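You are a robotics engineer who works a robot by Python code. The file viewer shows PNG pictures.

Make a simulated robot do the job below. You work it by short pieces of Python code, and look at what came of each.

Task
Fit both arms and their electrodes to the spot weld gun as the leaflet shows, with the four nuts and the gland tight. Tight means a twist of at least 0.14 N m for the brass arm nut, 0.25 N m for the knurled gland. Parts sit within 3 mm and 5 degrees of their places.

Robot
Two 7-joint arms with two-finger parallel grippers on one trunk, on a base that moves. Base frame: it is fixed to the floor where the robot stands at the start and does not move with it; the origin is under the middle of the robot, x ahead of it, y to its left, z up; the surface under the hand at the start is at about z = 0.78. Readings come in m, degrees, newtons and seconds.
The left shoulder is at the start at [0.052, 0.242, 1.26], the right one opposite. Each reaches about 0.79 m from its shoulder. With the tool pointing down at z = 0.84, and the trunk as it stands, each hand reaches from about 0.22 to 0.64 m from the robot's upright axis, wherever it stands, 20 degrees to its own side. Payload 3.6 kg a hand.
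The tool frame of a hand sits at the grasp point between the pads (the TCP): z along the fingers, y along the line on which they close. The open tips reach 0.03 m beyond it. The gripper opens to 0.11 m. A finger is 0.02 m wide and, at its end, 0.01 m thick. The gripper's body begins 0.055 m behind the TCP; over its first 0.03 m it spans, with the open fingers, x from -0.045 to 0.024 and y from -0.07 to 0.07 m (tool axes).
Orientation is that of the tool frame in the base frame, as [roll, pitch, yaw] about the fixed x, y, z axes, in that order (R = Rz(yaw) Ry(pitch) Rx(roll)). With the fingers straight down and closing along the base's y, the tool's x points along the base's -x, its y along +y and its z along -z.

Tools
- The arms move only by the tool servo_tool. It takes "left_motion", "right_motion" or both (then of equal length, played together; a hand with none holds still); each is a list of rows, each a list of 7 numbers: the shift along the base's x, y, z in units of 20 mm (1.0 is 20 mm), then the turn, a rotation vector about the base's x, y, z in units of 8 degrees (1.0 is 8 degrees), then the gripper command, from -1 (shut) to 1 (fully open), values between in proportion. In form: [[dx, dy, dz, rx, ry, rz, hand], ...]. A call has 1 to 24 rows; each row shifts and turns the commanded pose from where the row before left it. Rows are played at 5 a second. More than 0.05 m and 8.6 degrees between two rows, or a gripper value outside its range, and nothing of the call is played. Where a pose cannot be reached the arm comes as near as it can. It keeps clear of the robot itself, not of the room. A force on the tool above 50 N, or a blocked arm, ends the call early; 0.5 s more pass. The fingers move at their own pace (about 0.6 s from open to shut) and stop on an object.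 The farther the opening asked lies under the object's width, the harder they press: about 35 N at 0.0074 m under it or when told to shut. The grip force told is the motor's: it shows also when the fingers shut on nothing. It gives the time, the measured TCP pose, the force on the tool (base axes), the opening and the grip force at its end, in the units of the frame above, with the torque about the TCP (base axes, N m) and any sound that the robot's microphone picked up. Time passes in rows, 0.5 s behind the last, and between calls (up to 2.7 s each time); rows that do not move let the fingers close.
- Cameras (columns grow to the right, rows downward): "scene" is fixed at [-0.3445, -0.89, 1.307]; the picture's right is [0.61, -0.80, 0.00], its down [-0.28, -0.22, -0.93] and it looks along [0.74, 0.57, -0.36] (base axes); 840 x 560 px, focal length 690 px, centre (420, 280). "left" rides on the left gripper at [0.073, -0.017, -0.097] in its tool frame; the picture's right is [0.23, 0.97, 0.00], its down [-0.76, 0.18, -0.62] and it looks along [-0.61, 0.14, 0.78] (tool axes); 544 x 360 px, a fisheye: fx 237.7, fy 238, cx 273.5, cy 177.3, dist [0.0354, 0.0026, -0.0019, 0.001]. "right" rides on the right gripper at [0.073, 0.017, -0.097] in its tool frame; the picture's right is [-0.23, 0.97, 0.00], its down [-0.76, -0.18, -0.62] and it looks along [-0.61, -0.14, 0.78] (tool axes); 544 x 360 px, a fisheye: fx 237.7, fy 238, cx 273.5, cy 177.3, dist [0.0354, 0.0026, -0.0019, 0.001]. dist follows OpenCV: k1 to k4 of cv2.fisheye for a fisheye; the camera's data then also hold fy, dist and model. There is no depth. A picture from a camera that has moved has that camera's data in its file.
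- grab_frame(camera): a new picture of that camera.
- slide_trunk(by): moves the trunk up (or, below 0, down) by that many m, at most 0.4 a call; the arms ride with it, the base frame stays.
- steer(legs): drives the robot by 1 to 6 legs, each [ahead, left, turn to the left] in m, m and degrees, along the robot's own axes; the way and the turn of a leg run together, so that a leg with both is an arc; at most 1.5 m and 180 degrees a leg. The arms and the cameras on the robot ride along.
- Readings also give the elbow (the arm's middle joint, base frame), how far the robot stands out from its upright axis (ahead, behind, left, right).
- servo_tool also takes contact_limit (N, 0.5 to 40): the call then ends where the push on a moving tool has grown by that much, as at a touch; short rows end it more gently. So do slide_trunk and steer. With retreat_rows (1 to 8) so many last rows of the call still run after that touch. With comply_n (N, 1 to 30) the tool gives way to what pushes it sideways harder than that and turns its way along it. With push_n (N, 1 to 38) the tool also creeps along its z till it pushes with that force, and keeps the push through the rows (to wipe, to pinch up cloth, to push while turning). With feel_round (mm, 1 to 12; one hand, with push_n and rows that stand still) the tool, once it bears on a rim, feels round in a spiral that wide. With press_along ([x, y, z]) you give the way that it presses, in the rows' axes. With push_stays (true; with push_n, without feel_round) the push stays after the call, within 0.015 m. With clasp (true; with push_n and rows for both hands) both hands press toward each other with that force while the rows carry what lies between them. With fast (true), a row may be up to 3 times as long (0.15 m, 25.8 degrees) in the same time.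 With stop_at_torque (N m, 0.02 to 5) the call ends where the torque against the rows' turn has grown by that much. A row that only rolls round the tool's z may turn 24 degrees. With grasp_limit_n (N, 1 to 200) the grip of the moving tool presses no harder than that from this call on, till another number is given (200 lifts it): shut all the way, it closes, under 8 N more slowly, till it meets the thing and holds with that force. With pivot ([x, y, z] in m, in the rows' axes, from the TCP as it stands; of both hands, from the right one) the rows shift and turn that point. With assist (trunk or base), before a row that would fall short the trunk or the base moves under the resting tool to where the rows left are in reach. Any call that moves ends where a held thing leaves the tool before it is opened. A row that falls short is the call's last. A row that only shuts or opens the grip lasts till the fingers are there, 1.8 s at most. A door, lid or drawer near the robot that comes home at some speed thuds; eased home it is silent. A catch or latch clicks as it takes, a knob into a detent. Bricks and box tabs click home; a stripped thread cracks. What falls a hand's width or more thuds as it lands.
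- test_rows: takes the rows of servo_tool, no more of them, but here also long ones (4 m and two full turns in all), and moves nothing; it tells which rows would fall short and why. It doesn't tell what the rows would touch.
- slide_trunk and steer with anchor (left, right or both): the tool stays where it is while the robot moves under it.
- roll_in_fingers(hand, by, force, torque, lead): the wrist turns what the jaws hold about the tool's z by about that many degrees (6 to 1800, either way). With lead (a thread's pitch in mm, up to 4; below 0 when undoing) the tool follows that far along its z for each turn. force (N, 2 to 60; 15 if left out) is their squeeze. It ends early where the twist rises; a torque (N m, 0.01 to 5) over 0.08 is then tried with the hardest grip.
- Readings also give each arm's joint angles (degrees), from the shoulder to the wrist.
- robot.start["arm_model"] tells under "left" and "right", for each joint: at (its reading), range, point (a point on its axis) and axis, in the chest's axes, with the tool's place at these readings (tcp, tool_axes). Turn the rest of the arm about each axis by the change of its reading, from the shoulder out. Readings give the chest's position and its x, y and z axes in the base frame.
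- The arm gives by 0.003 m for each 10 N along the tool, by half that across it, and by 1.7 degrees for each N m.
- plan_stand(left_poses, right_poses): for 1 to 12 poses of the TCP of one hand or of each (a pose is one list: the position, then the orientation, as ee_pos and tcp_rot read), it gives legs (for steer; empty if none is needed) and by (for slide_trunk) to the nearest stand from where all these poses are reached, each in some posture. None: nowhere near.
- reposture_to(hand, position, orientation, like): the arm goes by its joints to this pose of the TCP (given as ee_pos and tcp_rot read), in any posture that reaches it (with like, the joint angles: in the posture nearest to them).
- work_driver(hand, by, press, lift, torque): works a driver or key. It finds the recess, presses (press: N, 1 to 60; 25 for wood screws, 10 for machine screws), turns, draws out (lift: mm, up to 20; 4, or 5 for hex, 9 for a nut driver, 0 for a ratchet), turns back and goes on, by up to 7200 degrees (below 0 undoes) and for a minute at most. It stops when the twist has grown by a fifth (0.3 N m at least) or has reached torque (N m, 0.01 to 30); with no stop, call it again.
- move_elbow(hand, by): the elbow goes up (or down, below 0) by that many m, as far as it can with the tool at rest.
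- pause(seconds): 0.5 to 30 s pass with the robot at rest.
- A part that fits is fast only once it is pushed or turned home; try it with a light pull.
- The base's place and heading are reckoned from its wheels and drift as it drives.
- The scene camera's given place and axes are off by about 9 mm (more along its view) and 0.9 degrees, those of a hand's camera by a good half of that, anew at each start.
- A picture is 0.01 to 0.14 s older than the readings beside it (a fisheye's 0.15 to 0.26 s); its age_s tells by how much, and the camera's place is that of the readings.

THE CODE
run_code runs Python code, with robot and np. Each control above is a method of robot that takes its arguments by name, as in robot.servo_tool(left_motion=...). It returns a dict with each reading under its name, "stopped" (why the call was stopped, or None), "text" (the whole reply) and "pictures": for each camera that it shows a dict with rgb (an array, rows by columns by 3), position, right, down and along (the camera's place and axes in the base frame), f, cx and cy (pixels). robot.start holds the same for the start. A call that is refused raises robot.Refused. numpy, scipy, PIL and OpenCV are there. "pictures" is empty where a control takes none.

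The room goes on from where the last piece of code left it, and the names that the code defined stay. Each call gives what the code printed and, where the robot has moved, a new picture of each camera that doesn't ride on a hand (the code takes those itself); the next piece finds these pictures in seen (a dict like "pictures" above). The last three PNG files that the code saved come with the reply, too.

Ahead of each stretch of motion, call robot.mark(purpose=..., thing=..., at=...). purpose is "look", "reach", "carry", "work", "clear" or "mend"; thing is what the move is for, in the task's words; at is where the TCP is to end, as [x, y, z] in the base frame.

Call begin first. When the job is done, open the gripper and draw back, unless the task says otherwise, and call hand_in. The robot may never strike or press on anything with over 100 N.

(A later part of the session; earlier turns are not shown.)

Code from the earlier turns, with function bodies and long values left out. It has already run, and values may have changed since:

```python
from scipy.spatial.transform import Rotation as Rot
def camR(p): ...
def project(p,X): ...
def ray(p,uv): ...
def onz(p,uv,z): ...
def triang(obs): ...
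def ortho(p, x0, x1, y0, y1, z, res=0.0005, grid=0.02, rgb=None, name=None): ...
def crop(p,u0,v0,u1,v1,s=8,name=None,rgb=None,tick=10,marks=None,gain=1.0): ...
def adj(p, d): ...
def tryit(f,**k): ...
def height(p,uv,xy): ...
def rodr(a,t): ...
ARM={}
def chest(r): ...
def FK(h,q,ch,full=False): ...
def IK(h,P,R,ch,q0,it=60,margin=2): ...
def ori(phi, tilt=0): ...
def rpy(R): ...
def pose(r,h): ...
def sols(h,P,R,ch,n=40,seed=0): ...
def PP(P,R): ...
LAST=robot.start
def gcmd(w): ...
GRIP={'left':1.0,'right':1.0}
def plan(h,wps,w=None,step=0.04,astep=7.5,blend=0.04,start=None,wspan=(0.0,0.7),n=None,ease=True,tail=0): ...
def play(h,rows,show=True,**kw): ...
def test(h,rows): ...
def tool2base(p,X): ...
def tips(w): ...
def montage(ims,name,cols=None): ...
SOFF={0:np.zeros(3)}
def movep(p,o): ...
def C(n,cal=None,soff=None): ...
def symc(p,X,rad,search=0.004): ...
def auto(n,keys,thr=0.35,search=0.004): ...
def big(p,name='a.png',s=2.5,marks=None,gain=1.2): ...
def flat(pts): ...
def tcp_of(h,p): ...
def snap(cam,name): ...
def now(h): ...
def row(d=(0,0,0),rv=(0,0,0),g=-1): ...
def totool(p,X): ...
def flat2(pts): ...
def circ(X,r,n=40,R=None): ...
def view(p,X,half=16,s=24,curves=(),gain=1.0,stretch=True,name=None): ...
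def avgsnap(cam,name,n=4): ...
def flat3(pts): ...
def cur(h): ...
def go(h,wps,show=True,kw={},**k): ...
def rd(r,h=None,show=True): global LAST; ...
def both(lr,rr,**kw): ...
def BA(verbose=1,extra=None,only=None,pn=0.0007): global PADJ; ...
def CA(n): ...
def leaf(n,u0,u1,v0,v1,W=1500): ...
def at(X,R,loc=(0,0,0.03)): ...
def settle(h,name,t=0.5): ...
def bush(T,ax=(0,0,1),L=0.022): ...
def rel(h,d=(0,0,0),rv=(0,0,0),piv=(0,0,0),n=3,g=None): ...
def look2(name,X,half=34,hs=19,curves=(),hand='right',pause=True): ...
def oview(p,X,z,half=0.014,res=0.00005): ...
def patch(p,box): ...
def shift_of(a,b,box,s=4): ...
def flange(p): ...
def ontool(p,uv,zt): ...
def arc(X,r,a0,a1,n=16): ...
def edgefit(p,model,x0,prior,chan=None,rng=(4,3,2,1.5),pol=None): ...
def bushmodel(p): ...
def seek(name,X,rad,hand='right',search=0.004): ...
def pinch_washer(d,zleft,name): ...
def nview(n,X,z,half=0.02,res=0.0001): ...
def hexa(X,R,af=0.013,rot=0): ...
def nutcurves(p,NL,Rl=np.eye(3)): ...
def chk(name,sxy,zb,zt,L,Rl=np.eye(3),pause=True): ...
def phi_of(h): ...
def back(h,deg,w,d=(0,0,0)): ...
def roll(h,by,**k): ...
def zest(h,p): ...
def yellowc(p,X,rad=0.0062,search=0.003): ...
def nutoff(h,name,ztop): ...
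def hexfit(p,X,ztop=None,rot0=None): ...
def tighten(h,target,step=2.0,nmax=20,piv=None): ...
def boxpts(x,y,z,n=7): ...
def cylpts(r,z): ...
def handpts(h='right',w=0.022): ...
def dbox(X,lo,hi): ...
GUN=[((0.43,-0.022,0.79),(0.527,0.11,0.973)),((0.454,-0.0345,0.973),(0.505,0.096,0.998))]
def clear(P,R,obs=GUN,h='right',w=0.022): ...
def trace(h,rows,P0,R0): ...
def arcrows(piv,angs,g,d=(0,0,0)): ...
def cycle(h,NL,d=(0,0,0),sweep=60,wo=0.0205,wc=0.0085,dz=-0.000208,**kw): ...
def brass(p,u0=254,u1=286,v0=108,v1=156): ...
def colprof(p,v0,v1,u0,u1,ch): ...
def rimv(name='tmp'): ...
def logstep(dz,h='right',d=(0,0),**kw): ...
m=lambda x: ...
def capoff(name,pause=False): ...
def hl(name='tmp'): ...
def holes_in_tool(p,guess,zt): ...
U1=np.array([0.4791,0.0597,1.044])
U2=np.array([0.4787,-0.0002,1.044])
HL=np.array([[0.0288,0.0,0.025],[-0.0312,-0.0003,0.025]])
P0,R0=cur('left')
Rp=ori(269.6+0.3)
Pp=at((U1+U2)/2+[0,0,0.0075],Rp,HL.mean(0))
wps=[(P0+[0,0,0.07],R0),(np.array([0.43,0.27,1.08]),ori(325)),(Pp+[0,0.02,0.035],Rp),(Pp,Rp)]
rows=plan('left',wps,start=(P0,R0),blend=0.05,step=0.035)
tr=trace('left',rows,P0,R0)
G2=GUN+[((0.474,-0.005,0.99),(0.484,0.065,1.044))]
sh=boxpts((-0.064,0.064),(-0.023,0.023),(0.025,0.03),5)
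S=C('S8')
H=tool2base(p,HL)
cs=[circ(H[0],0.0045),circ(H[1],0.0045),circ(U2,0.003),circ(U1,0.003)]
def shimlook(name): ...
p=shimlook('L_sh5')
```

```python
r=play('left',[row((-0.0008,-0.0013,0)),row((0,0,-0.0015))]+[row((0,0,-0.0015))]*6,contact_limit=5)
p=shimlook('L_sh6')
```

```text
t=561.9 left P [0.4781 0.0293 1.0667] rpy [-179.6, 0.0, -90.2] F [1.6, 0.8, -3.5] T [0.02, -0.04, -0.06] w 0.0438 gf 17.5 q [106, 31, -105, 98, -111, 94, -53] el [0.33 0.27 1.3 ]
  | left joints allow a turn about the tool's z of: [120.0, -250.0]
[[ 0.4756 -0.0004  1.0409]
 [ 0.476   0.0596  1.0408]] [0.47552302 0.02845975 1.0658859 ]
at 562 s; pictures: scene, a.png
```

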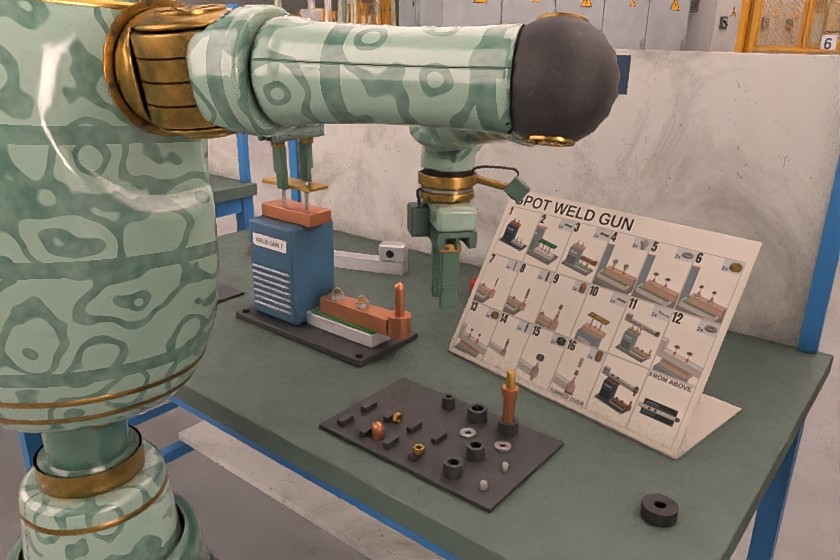

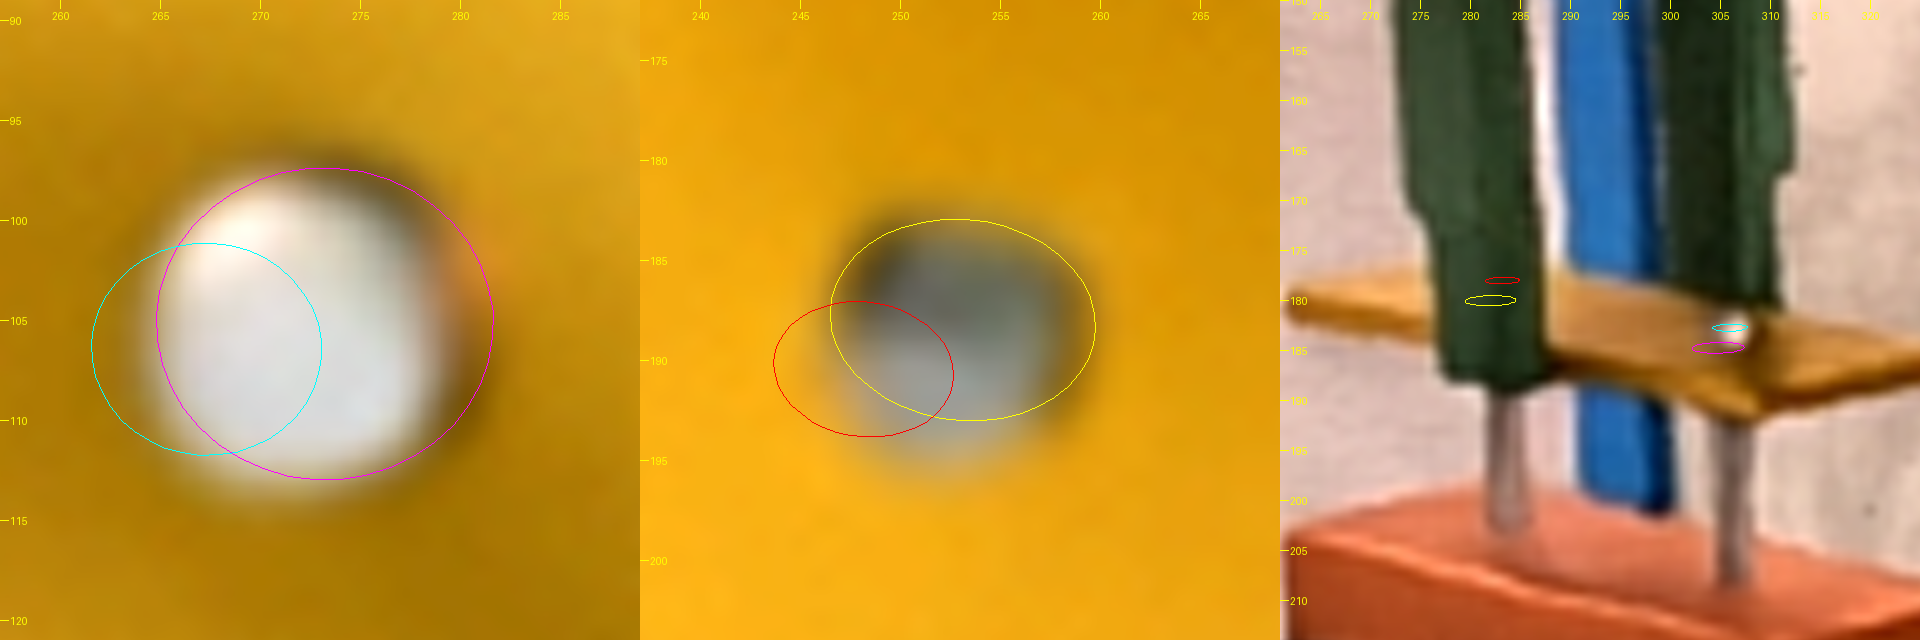

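```python
r=play('left',[row((0.0004,0,-0.005))]+[row((0,0,-0.005))]*5+[row((0,0,-0.002))]*7,contact_limit=6)
p=shimlook('L_sh7')
print(r['text'][-900:])
q=C('L_sh3')
for z in (0.808,0.811,0.814):
    hh=[symc(q,onz(q,np.array(uv,float),z),0.008,0.003) for uv in((105.3,109.8),(117.3,136.8))]
    print(z,[h_[2].round(4) for h_ in hh],np.linalg.norm(hh[0][2]-hh[1][2]).round(4),np.degrees(np.arctan2(*(hh[1][2]-hh[0][2])[1::-1])).round(1))
ortho(q,0.62,0.86,-0.02,0.44,0.81,res=0.0003,grid=0.02,name='b.png')
```

```text
t=564.7 left P [0.479  0.0285 1.0321] rpy [-179.6, -0.2, -90.0] F [-0.2, -0.4, -0.9] T [0.0, 0.02, 0.02] w 0.0438 gf 17.2 q [102, 31, -106, 97, -113, 91, -52] el [0.33 0.27 1.29]
  | left joints allow a turn about the tool's z of: [120.0, -250.0]
  | stopped in row 12 (left hand): the force on the tool changed by as much as was asked; the commanded pose now lies on the row's line, as far along as the tool got
[[ 0.4768 -0.0007  1.0063]
 [ 0.4772  0.0593  1.006 ]] [0.47678577 0.02822657 1.03113493]
6, -106.3, 97.1, -113.0, 90.8, -51.6]
left_elbow: [0.3342, 0.2746, 1.2855]
right_ee_pos: [0.3205, -0.4208, 1.0097]
right_tcp_rot: [-180.0, 0.2, -39.8]
right_force: [0.1, 0.1, -0.8]
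right_wrist_torque: [0.01, -0.02, 0.0]
right_grip_width: 0.0303
right_gripper_force: 0.0
right_joint angles: [103.2, 77.0, -112.9, 134.4, 109.0, -93.3, -54.4]
right_elbow: [0.146, -0.6418, 1.2633]
left joints allow a turn about the tool's z of: [120.0, -250.0]
trunk travel left (down, up): [-0.377, 0.386]
robot x, y, heading: [-0.0009, -0.101, 0.1]
stands out: [0.536, 0.27, 0.447, 0.608]
chest position: [0.031, -0.1027, 1.2622]
chest axes: [[0.9961, -0.0022, -0.088], [0.0022, 1.0, 0.0001], [0.088, -0.0003, 0.9961]]
stops so far: 1, the hardest at 54 N
stopped in row 12 (left hand): the force on the tool changed by as much as was asked; the commanded pose now lies on the row's line, as far along as the tool got
0.808 [array([0.7682, 0.1467, 0.808 ]), array([0.7487, 0.2025, 0.808 ])] 0.0592 109.2
0.811 [array([0.7658, 0.1451, 0.811 ]), array([0.7465, 0.2005, 0.811 ])] 0.0587 109.2
0.814 [array([0.7635, 0.1435, 0.814 ]), array([0.7443, 0.1984, 0.814 ])] 0.0582 109.2
at 565 s; pictures: scene, a.png, b.png
```

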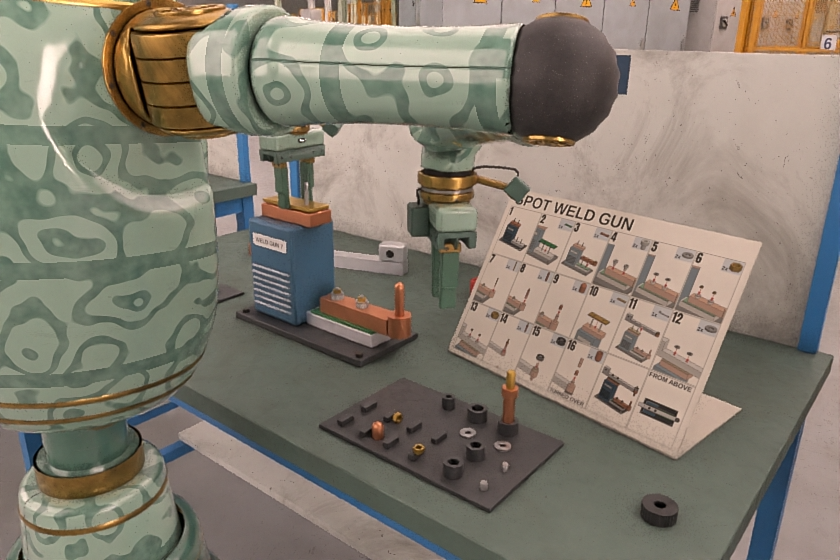

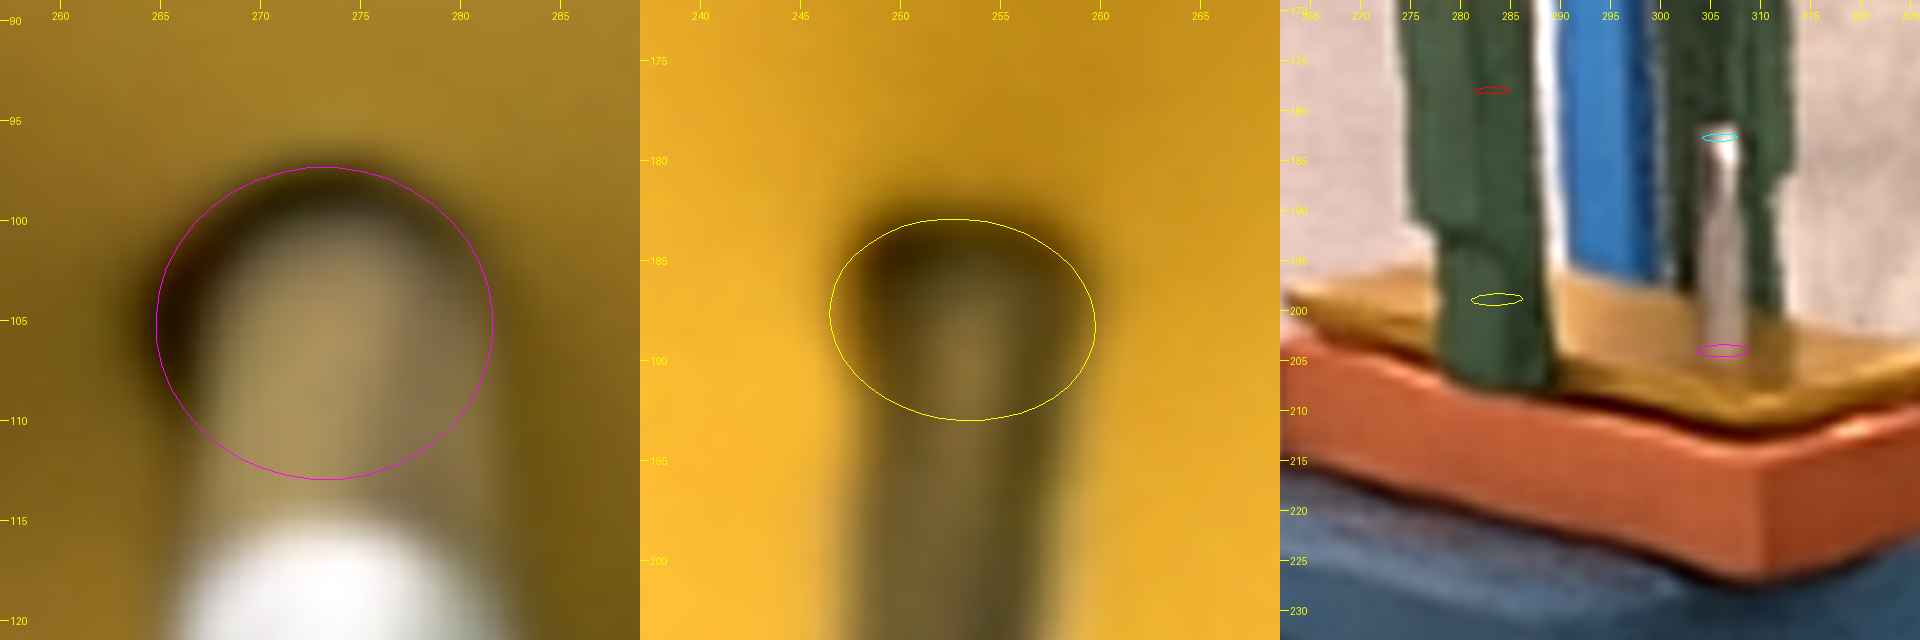

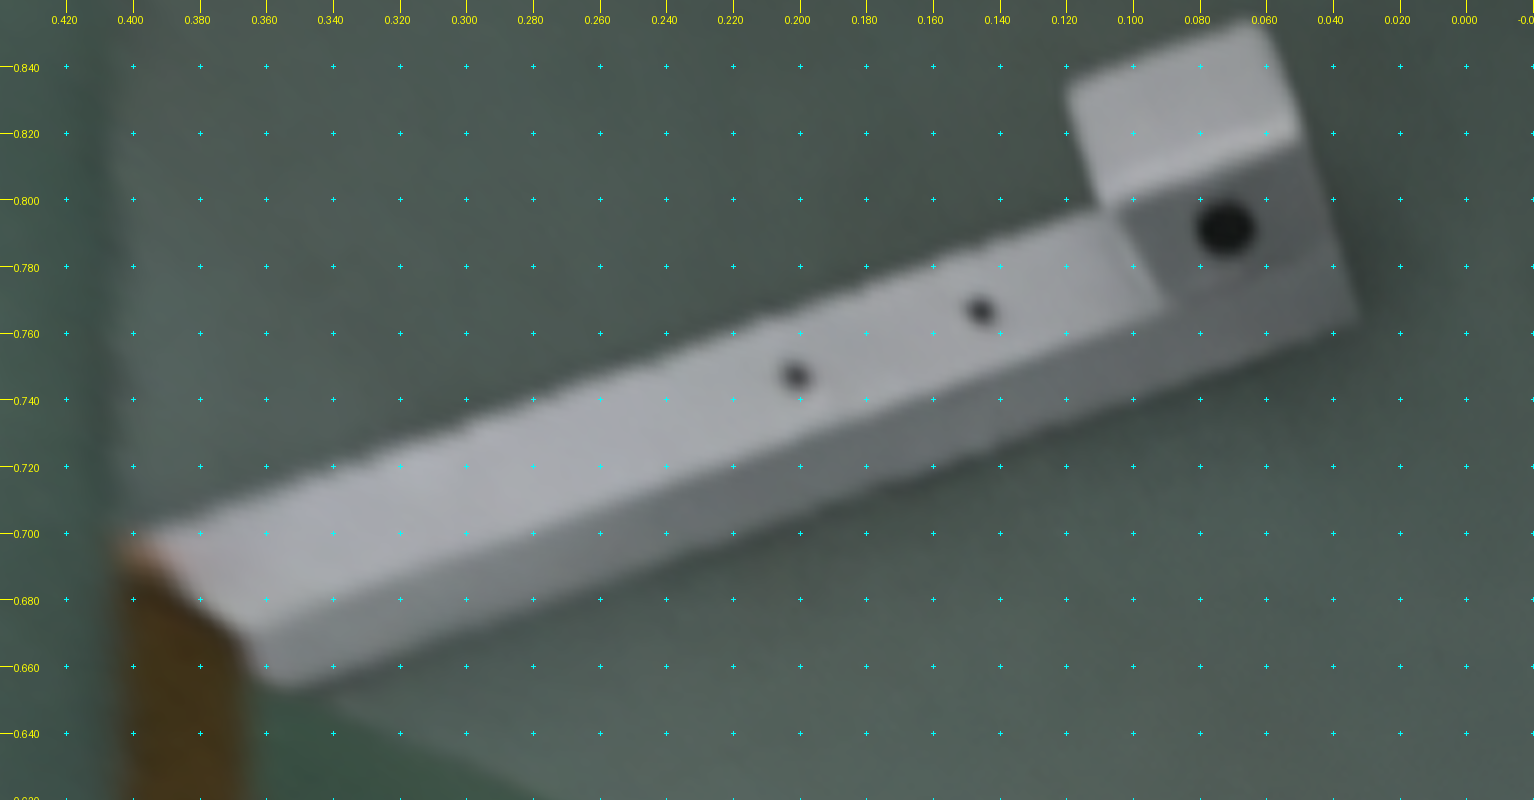

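```python
chp,chR=chest(LAST); bx,by,bh=LAST['robot x, y, heading']
Rz=lambda a: Rot.from_euler('z',a,degrees=True).as_matrix()
CHrel=(Rz(-bh)@(chp-[bx,by,0]),Rz(-bh)@chR)
def chat(x,y,th,dz=0): return (np.array([x,y,dz])+Rz(th)@CHrel[0],Rz(th)@CHrel[1])
for h in('left','right'): print(h,ARM[h]['rng'].tolist())
qL=np.array(LAST['left_joint angles']); qR=np.array(LAST['right_joint angles'])
P,R,pts,axs=FK('left',qL,chat(bx,by,bh),True); print(P,pts.round(3))
H2u=np.array([0.7475,0.2015]); dirU=np.array([np.cos(np.radians(109)),np.sin(np.radians(109))])
Gp=np.r_[H2u+0.035*dirU,0.814]; print('grasp',Gp)
def follow(h,q,ch,poses,n=6):
    out=[]; P0,R0=FK(h,q,ch)
    for P,R in poses:
        rv=Rot.from_matrix(R@R0.T).as_rotvec(); k=max(n,int(np.degrees(np.linalg.norm(rv))/12))
        for t in np.linspace(0,1,k+1)[1:]:
            q,e=IK(h,P0+t*(np.array(P)-P0),Rot.from_rotvec(rv*t).as_matrix()@R0,ch,q)
        P0,R0=np.array(P),R; out.append((q.copy(),e))
    return out
for st in [(0,0.15,-50),(0,0.15,-60),(0,0.15,-70),(0,0.2,-70),(0.03,0.1,-45),(0.03,0.15,-55),(0.05,0.05,-35),(0.05,0.1,-45),(0.06,0.0,-30)]:
    ch=chat(*st); res=[]
    for ph in (109,289):
        s=sols('left',Gp,ori(ph),ch,n=14)
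        res.append((len(s),np.round(s[0][0]).astype(int).tolist() if s else None))
    sh=FK('left',qL,ch,True)[2][1]
    print(st,'wrist dist',np.linalg.norm(Gp+[0,0,np.linalg.norm(pts[5]-P)]-sh).round(3),res)
for ph in (109,289):
    print(robot.plan_stand(left_poses=[list(Gp)+[180,0,ph-360*(ph>180)]])['text'])
```

```text
left [[-66.0, 170.0], [-23.0, 147.0], [-147.0, 147.0], [2.0, 144.0], [-164.0, 164.0], [-164.0, 164.0], [-172.0, 172.0]]
right [[-66.0, 170.0], [-23.0, 147.0], [-147.0, 147.0], [2.0, 144.0], [-164.0, 164.0], [-164.0, 164.0], [-172.0, 172.0]]
[0.47792336 0.02983355 1.02978891] [[0.051 0.071 1.261]
 [0.051 0.139 1.261]
 [0.131 0.187 1.27 ]
 [0.333 0.273 1.285]
 [0.397 0.204 1.265]
 [0.477 0.031 1.22 ]
 [0.477 0.03  1.165]]
grasp [0.73610511 0.23459315 0.814     ]
(0, 0.15, -50) wrist dist 0.579 [(8, [60, 20, 91, 43, 95, 88, 65]), (10, [31, 47, -7, 43, -162, 94, -78])]
(0, 0.15, -60) wrist dist 0.564 [(7, [45, 26, 86, 53, 110, 101, 58]), (9, [8, 51, 17, 53, -162, 96, -79])]
(0, 0.15, -70) wrist dist 0.558 [(12, [28, 33, 88, 56, 124, 109, 57]), (9, [-12, 48, 41, 56, -162, 97, -83])]
(0, 0.2, -70) wrist dist 0.555 [(8, [31, 30, 82, 57, 123, 109, 62]), (9, [-7, 49, 33, 57, -162, 97, -77])]
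(0.03, 0.1, -45) wrist dist 0.561 [(8, [42, 18, 58, 54, 124, 107, 63]), (10, [25, 48, -6, 54, -162, 97, -78])]
(0.03, 0.15, -55) wrist dist 0.544 [(8, [35, 19, 65, 62, 123, 113, 61]), (9, [8, 49, 10, 62, -162, 98, -73])]
(0.05, 0.05, -35) wrist dist 0.567 [(7, [34, 29, 16, 51, 162, 107, 81]), (11, [35, 44, -17, 51, -162, 96, -81])]
(0.05, 0.1, -45) wrist dist 0.544 [(7, [22, 31, 25, 62, 162, 113, 83]), (9, [18, 48, -3, 62, -162, 99, -74])]
(0.06, 0.0, -30) wrist dist 0.574 [(7, [38, 29, 15, 47, 162, 105, 77]), (10, [38, 42, -20, 47, -162, 95, -86])]
legs: [[0.075, 0.15, 0.0], [0.0, 0.0, -30.0]]
by: -0.1
legs: [[0.075, 0.15, 0.0], [0.0, 0.0, -30.0]]
by: -0.1
at 565 s; pictures: scene
```

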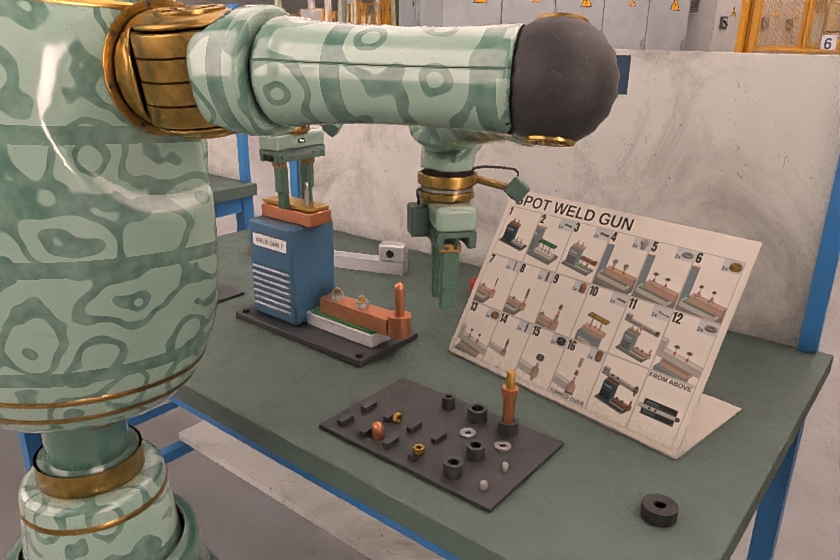

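```python
avgsnap('scene','S9'); S=C('S9')
for uv in [(217,250),(218,300),(215,370),(205,393),(186,410),(150,424),(133,432),(141,448),(158,462),(168,490),(172,512),(195,530),(217,556)]:
    d=ray(S,np.array(uv,float)); o=S['position']; ax=np.array([bx,by]); t=((ax-o[:2])@d[:2])/(d[:2]@d[:2]); X=o+t*d
    print(uv,'z %.3f r %.3f'%(X[2],np.linalg.norm(X[:2]-ax)))
print('table edge',onz(S,np.array([[180.,402],[300,470],[420,545]]),0.78).round(3))
Pl=np.array([0.4783,-0.0352,1.09])
for st in [(0.03,0.1,-45),(0.03,0.05,-45),(0.04,0.05,-40)]:
    ch=chat(*st); print(st)
    # start: current posture, relative to chest
    for name,seq in (('A 109->-91 cw',[(109,),(60,),(0,),(-50,),(-90.6,)]),('B 289->89 cw',[(-71,),(-120,),(-170,),(-220,),(-270.6,)]),('C -71->89 ccw',[(-71,),(-30,),(10,),(50,),(89.4,)]),('D 109->269 ccw',[(109,),(150,),(190,),(230,),(269.4,)])):
        a=[s[0] for s in seq]
        s=sols('left',Gp,ori(a[0]),ch,n=24); s=[x for x in s if x[0][2]<0 and x[0][4]<0] or s
        best=None
        for q0,el in s[:8]:
            poses=[(Gp+[0,0,0.12],ori(a[0])),(np.array([0.66,0.2,1.05]),ori(a[1])),(np.array([0.6,0.13,1.1]),ori(a[2])),(np.array([0.54,0.05,1.11]),ori(a[3])),(Pl,ori(a[4]))]
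            o=follow('left',q0,ch,poses); e=max(x[1] for x in o)
            if best is None or e<best[0]: best=(e,q0,o)
        print('  ',name,round(best[0],4),best[1].round().tolist(),'->',best[2][-1][0].round().tolist())
```

```text
(217, 250) z 1.042 r 0.177
(218, 300) z 0.976 r 0.173
(215, 370) z 0.878 r 0.162
(205, 393) z 0.845 r 0.146
(186, 410) z 0.823 r 0.120
(150, 424) z 0.808 r 0.075
(133, 432) z 0.801 r 0.053
(141, 448) z 0.775 r 0.060
(158, 462) z 0.749 r 0.078
(168, 490) z 0.703 r 0.086
(172, 512) z 0.666 r 0.087
(195, 530) z 0.630 r 0.114
(217, 556) z 0.580 r 0.140
table edge [[ 0.149 -0.071  0.78 ]
 [ 0.148 -0.331  0.78 ]
 [ 0.138 -0.529  0.78 ]]
(0.03, 0.1, -45)
   A 109->-91 cw 0.0001 [84.0, 60.0, -138.0, 54.0, -65.0, 49.0, 120.0] -> [129.0, 46.0, -128.0, 118.0, -98.0, 82.0, -8.0]
   B 289->89 cw 0.03 [32.0, 58.0, -36.0, 54.0, -134.0, 83.0, -65.0] -> [141.0, 36.0, -145.0, 124.0, -92.0, 61.0, -170.0]
   C -71->89 ccw 0.0 [66.0, 65.0, -103.0, 54.0, -91.0, 60.0, -57.0] -> [91.0, 52.0, -81.0, 118.0, -130.0, 119.0, 160.0]
   D 109->269 ccw 0.2971 [84.0, 60.0, -138.0, 54.0, -65.0, 49.0, 120.0] -> [93.0, 14.0, -145.0, 4.0, -98.0, 162.0, 170.0]
(0.03, 0.05, -45)
   A 109->-91 cw 0.0 [37.0, 67.0, -58.0, 53.0, 107.0, -71.0, -26.0] -> [63.0, 55.0, -48.0, 126.0, 143.0, -147.0, -103.0]
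   B 289->89 cw 0.032 [84.0, 63.0, -143.0, 53.0, -57.0, 48.0, -68.0] -> [143.0, 46.0, -145.0, 132.0, -101.0, 69.0, -170.0]
   C -71->89 ccw 0.0 [46.0, 69.0, -74.0, 53.0, -103.0, 66.0, -64.0] -> [69.0, 58.0, -56.0, 126.0, -146.0, 138.0, 146.0]
   D 109->269 ccw 0.0517 [63.0, 19.0, 102.0, 53.0, -40.0, -86.0, -80.0] -> [143.0, -21.0, 145.0, 122.0, -101.0, -65.0, 85.0]
(0.04, 0.05, -40)
   A 109->-91 cw 0.0001 [83.0, 58.0, -137.0, 52.0, -65.0, 50.0, 116.0] -> [130.0, 47.0, -129.0, 123.0, -98.0, 81.0, -8.0]
   B 289->89 cw 0.0304 [85.0, 57.0, -142.0, 52.0, -59.0, 49.0, -66.0] -> [143.0, 36.0, -145.0, 129.0, -94.0, 60.0, -170.0]
   C -71->89 ccw 0.0 [79.0, 60.0, -129.0, 52.0, -72.0, 53.0, -63.0] -> [117.0, 52.0, -113.0, 123.0, -109.0, 94.0, 169.0]
   D 109->269 ccw 0.301 [83.0, 58.0, -137.0, 52.0, -65.0, 50.0, 116.0] -> [90.0, 14.0, -81.0, 4.0, -162.0, 162.0, 170.0]
at 565 s; pictures: none, as the robot has not moved
```

```python
P0,R0=cur('left')
robot.mark(purpose='clear',thing='yellow shim',at=(P0+[0,0,0.06]).tolist())
GRIP['left']=gcmd(0.062)
Pw=np.array([0.36,0.46,1.03])
rows=[row((0,0,0.0005),g=gcmd(0.062)),row(g=gcmd(0.062))]+plan('left',[(P0+[0,0,0.075],R0),(np.array([0.44,0.24,1.11]),ori(300)),(Pw,ori(334))],start=(P0,R0),blend=0.03,step=0.04)
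test('left',rows)
robot.mark(purpose='reach',thing='upper arm',at=Gp.tolist())
r=play('left',rows,grasp_limit_n=200)
avgsnap('scene','S10'); view(C('S10'),(U1+U2)/2-[0,0,0.035],half=45,s=14,name='b.png')
def arcleg(r,x,y,th):
    bx,by,bh=r['robot x, y, heading']; dth=th-bh; d=Rz(-bh-dth/2)@np.array([x-bx,y-by,0]); k=np.sinc(np.radians(dth)/2/np.pi)
    return [float(d[0]/k),float(d[1]/k),float(dth)]
leg=arcleg(LAST,0.03,0.06,-45); print(leg)
r=rd(robot.steer(legs=[leg])); print(r['robot x, y, heading'],r['stopped'])
STAND=2; SOFF[2]=np.zeros(3); print(SOFF)
p=settle('left','L_u0'); big(p,'a.png')
```

```text
TEST 18 every row is in reach
t=569.1 left P [0.3609 0.4601 1.0293] rpy [179.8, -0.1, -26.0] F [0.1, 0.5, -0.3] T [0.0, -0.01, -0.02] w 0.0617 gf 0.0 q [110, 92, -112, 95, -122, 100, -53] el [0.07 0.45 1.26]
  | left joints allow a turn about the tool's z of: [120.0, -220.0]
[-0.03378961591995324, 0.16482056389107178, -45.1]
t=571.9 left P [0.6932 0.1822 1.0288] rpy [179.9, 0.0, -73.0] F [0.1, 0.0, 0.2] T [0.0, 0.03, 0.01] w 0.0617 gf 0.0 q [110, 92, -112, 95, -122, 100, -53] el [0.49 0.38 1.25]
t=571.9 right P [ 0.0212 -0.3882  1.01  ] rpy [180.0, 0.3, -86.8] F [0.8, -0.2, 0.6] T [0.03, 0.03, 0.02] w 0.0303 gf 0.0 q [103, 77, -113, 134, 109, -93, -54] el [-0.26 -0.42  1.26]
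[0.0333, 0.0598, -46.8] None
{0: array([ 0.00035085,  0.00125017, -0.00044712]), 2: array([0., 0., 0.])}
at 572 s; pictures: scene, b.png, a.png
```

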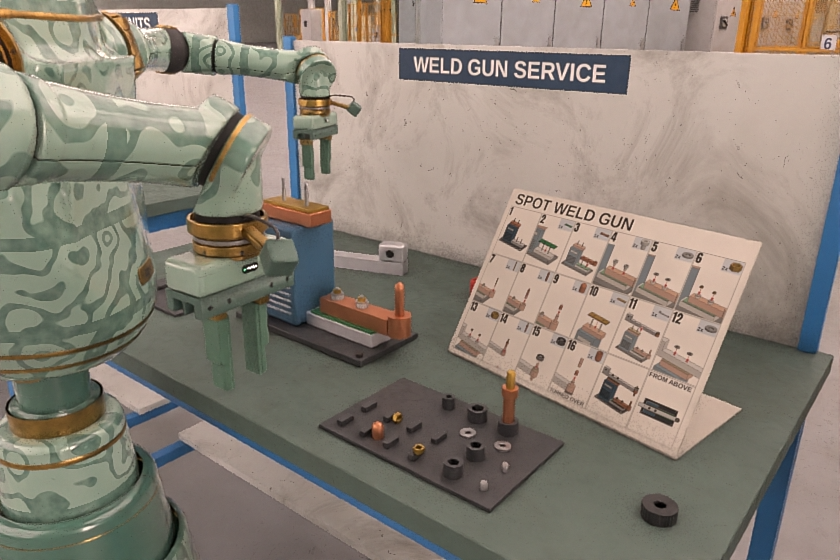

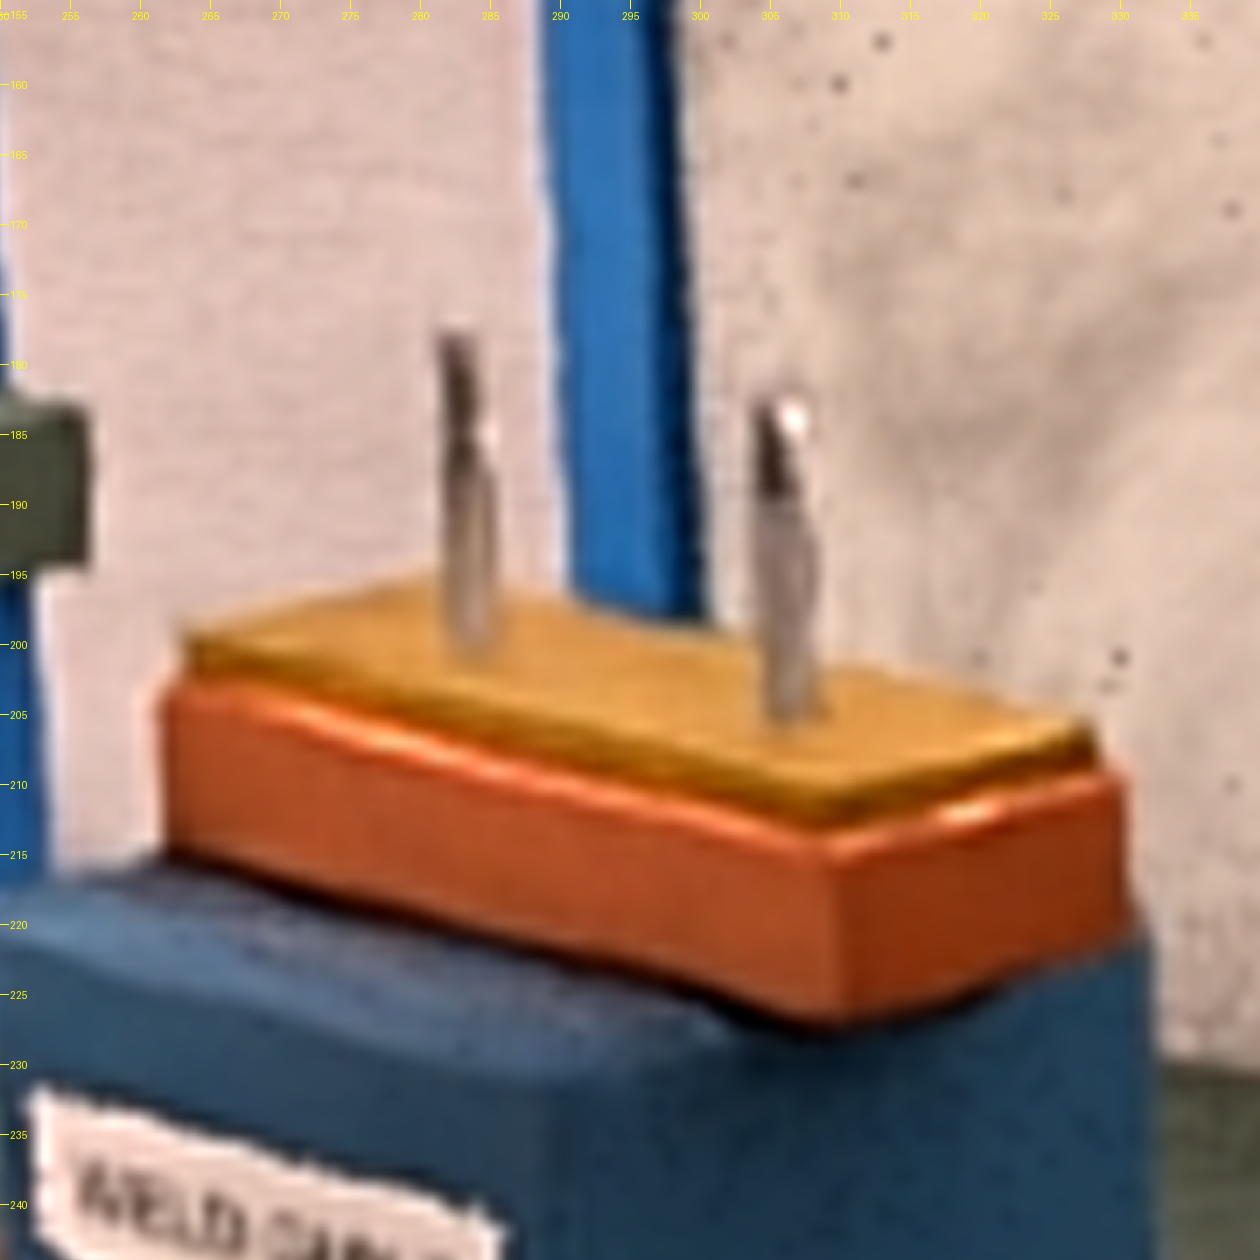

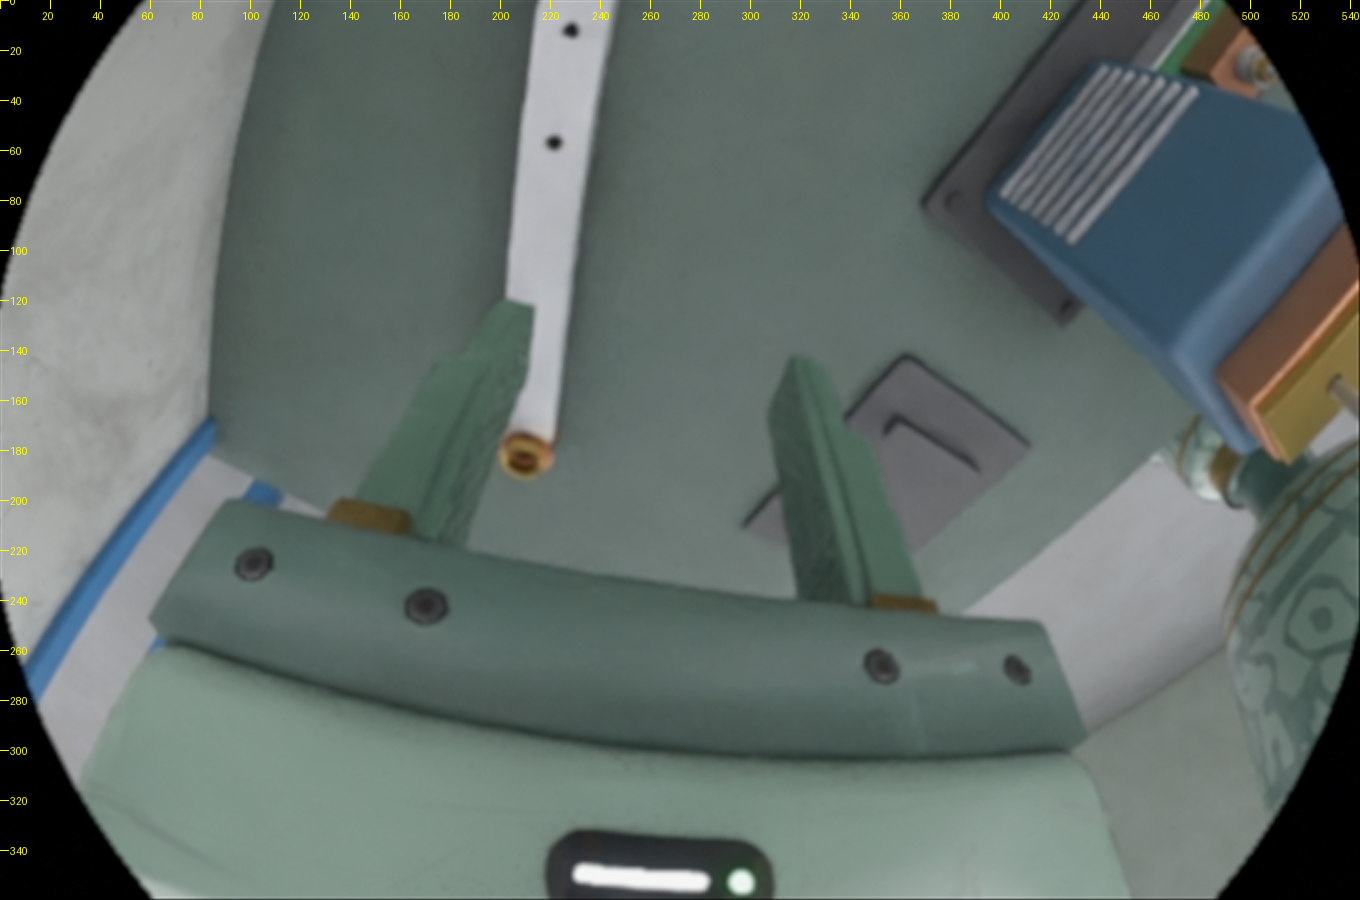

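```python
SOFF[1]=np.zeros(3)
q=C('L_u0')
for z in (0.804,0.807,0.810):
    hh=[symc(q,onz(q,np.array(uv,float),z),0.008,0.003) for uv in((228.5,12.2),(221.6,57.0))]
    print(z,[h_[0].round(1) for h_ in hh],[h_[2].round(4) for h_ in hh],np.linalg.norm(hh[0][2]-hh[1][2]).round(4),np.degrees(np.arctan2(*(hh[1][2]-hh[0][2])[1::-1])).round(1))
ortho(q,0.62,0.82,0.10,0.50,0.807,res=0.00025,grid=0.02,name='b.png')
crop(q,185,155,235,205,s=18,name='a.png',tick=5)
```

```text
0.804 [array([228.3,  12. ]), array([221.5,  57. ])] [array([0.7741, 0.1374, 0.804 ]), array([0.7559, 0.1948, 0.804 ])] 0.0602 107.6
0.807 [array([228.3,  12. ]), array([221.5,  57. ])] [array([0.7736, 0.1372, 0.807 ]), array([0.7556, 0.1941, 0.807 ])] 0.0597 107.6
0.81 [array([228.3,  12. ]), array([221.5,  57. ])] [array([0.7731, 0.137 , 0.81  ]), array([0.7552, 0.1933, 0.81  ])] 0.0591 107.6
at 572 s; pictures: b.png, a.png
```

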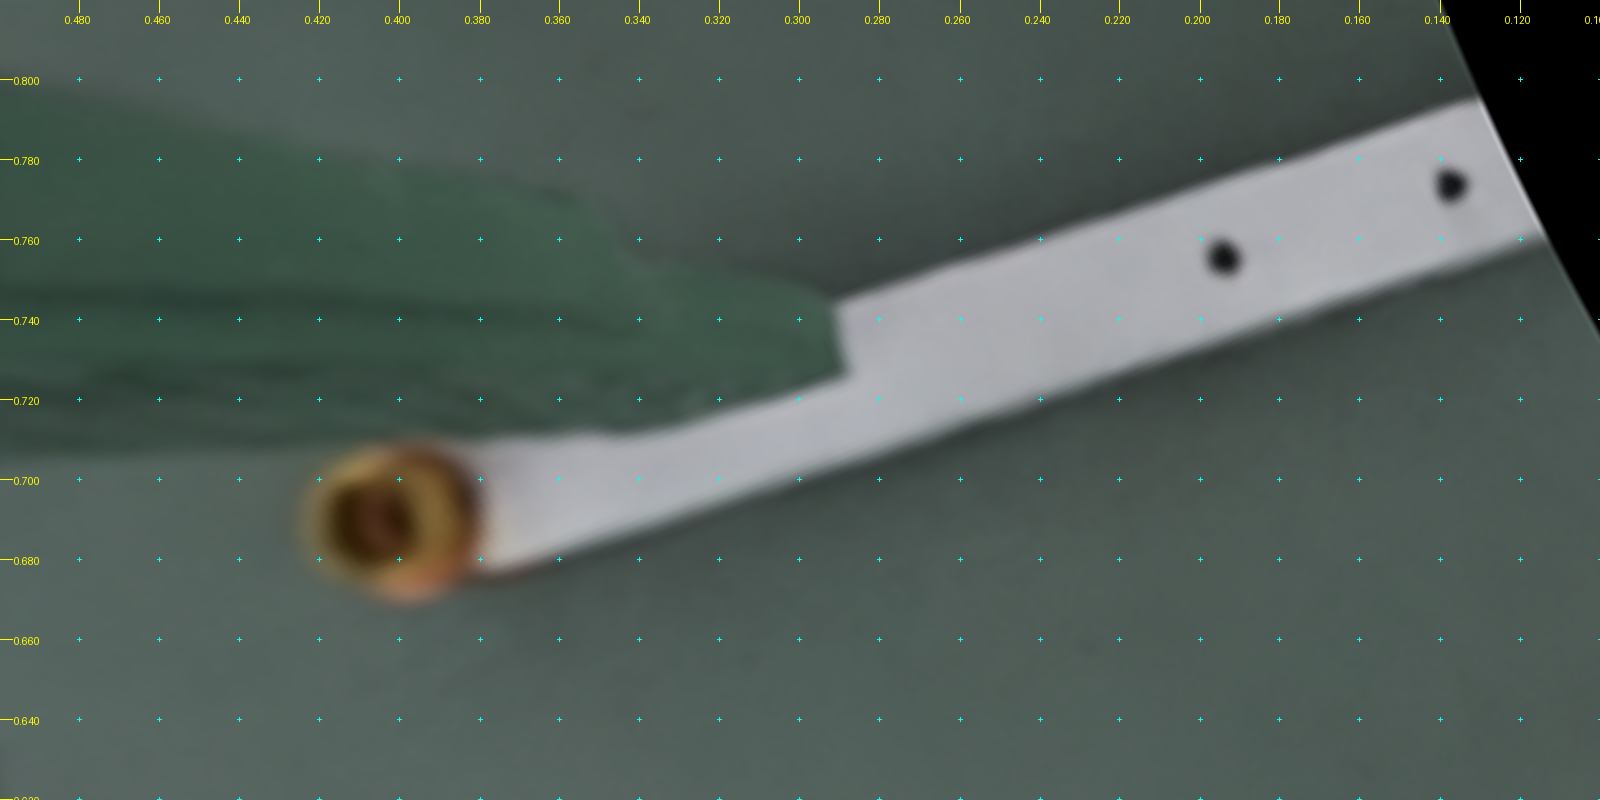

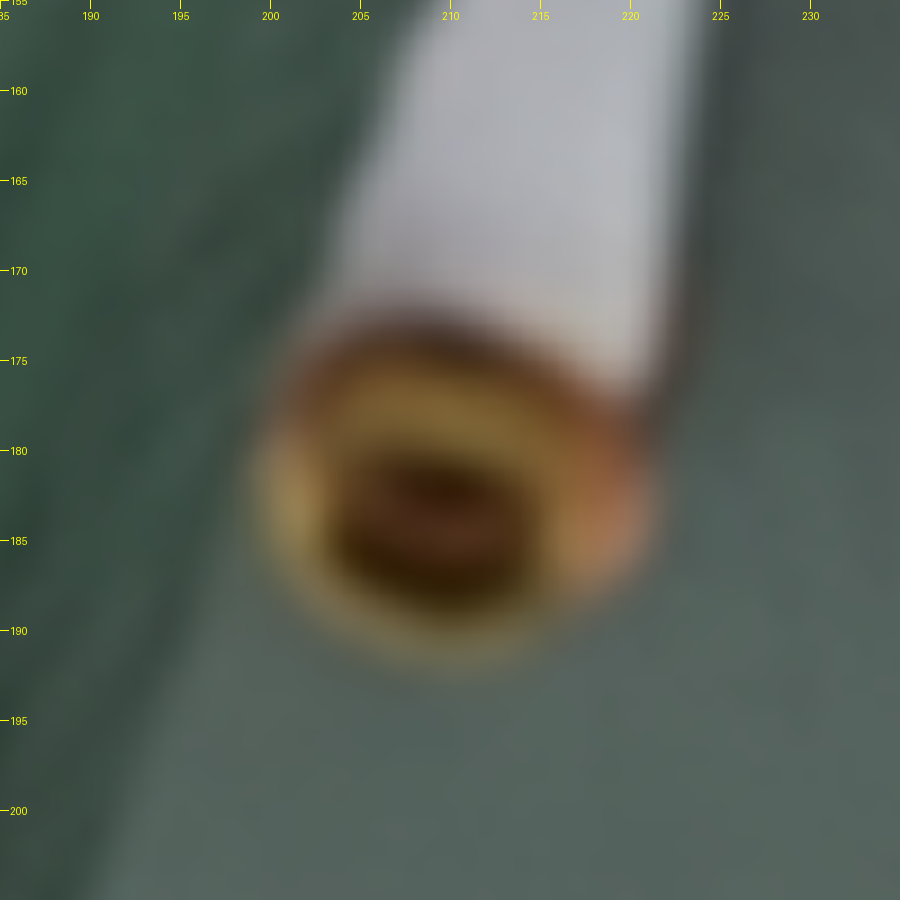

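```python
H2u=np.array([0.7558,0.1945]); aU=107.6; dirU=np.array([np.cos(np.radians(aU)),np.sin(np.radians(aU))])
Gp=np.r_[H2u+0.025*dirU,0.813]; Ru=ori(aU+180)
P0,R0=cur('left')
rows=plan('left',[(Gp+[0,0,0.10],Ru),(Gp+[0,0,0.045],Ru)],start=(P0,R0),blend=0.03,step=0.035,w=0.07)
test('left',rows+[row((0,0,-0.045),g=GRIP['left'])])
robot.mark(purpose='reach',thing='upper arm',at=Gp.tolist())
r=play('left',rows)
p=settle('left','L_u1',1.0); big(p,'a.png'); print(p['tcp'][0],LAST['left_force'],LAST['left_wrist_torque'])
uv,f,Y=symc(p,np.r_[H2u,0.805],0.008,0.004); print(uv,f,Y)
ortho(p,0.66,0.82,0.12,0.42,0.805,res=0.0002,grid=0.02,name='b.png')
```

```text
TEST 9 every row is in reach
t=574.4 left P [0.748  0.2168 0.8574] rpy [-179.9, 0.0, -72.5] F [0.3, -0.8, -0.6] T [0.01, -0.02, -0.01] w 0.0697 gf 0.1 q [81, 73, -119, 62, -87, 60, -59] el [0.53 0.31 1.22]
  | left joints allow a turn about the tool's z of: [110.0, -230.0]
[0.74604811 0.21664578 0.85706478] [-0.8, -0.2, 0.4] [-0.03, 0.0, 0.01]
[268.87408795  96.65231897] 0.007332898676395416 [0.75494324 0.19455855 0.805     ]
at 575 s; pictures: scene, a.png, b.png
```

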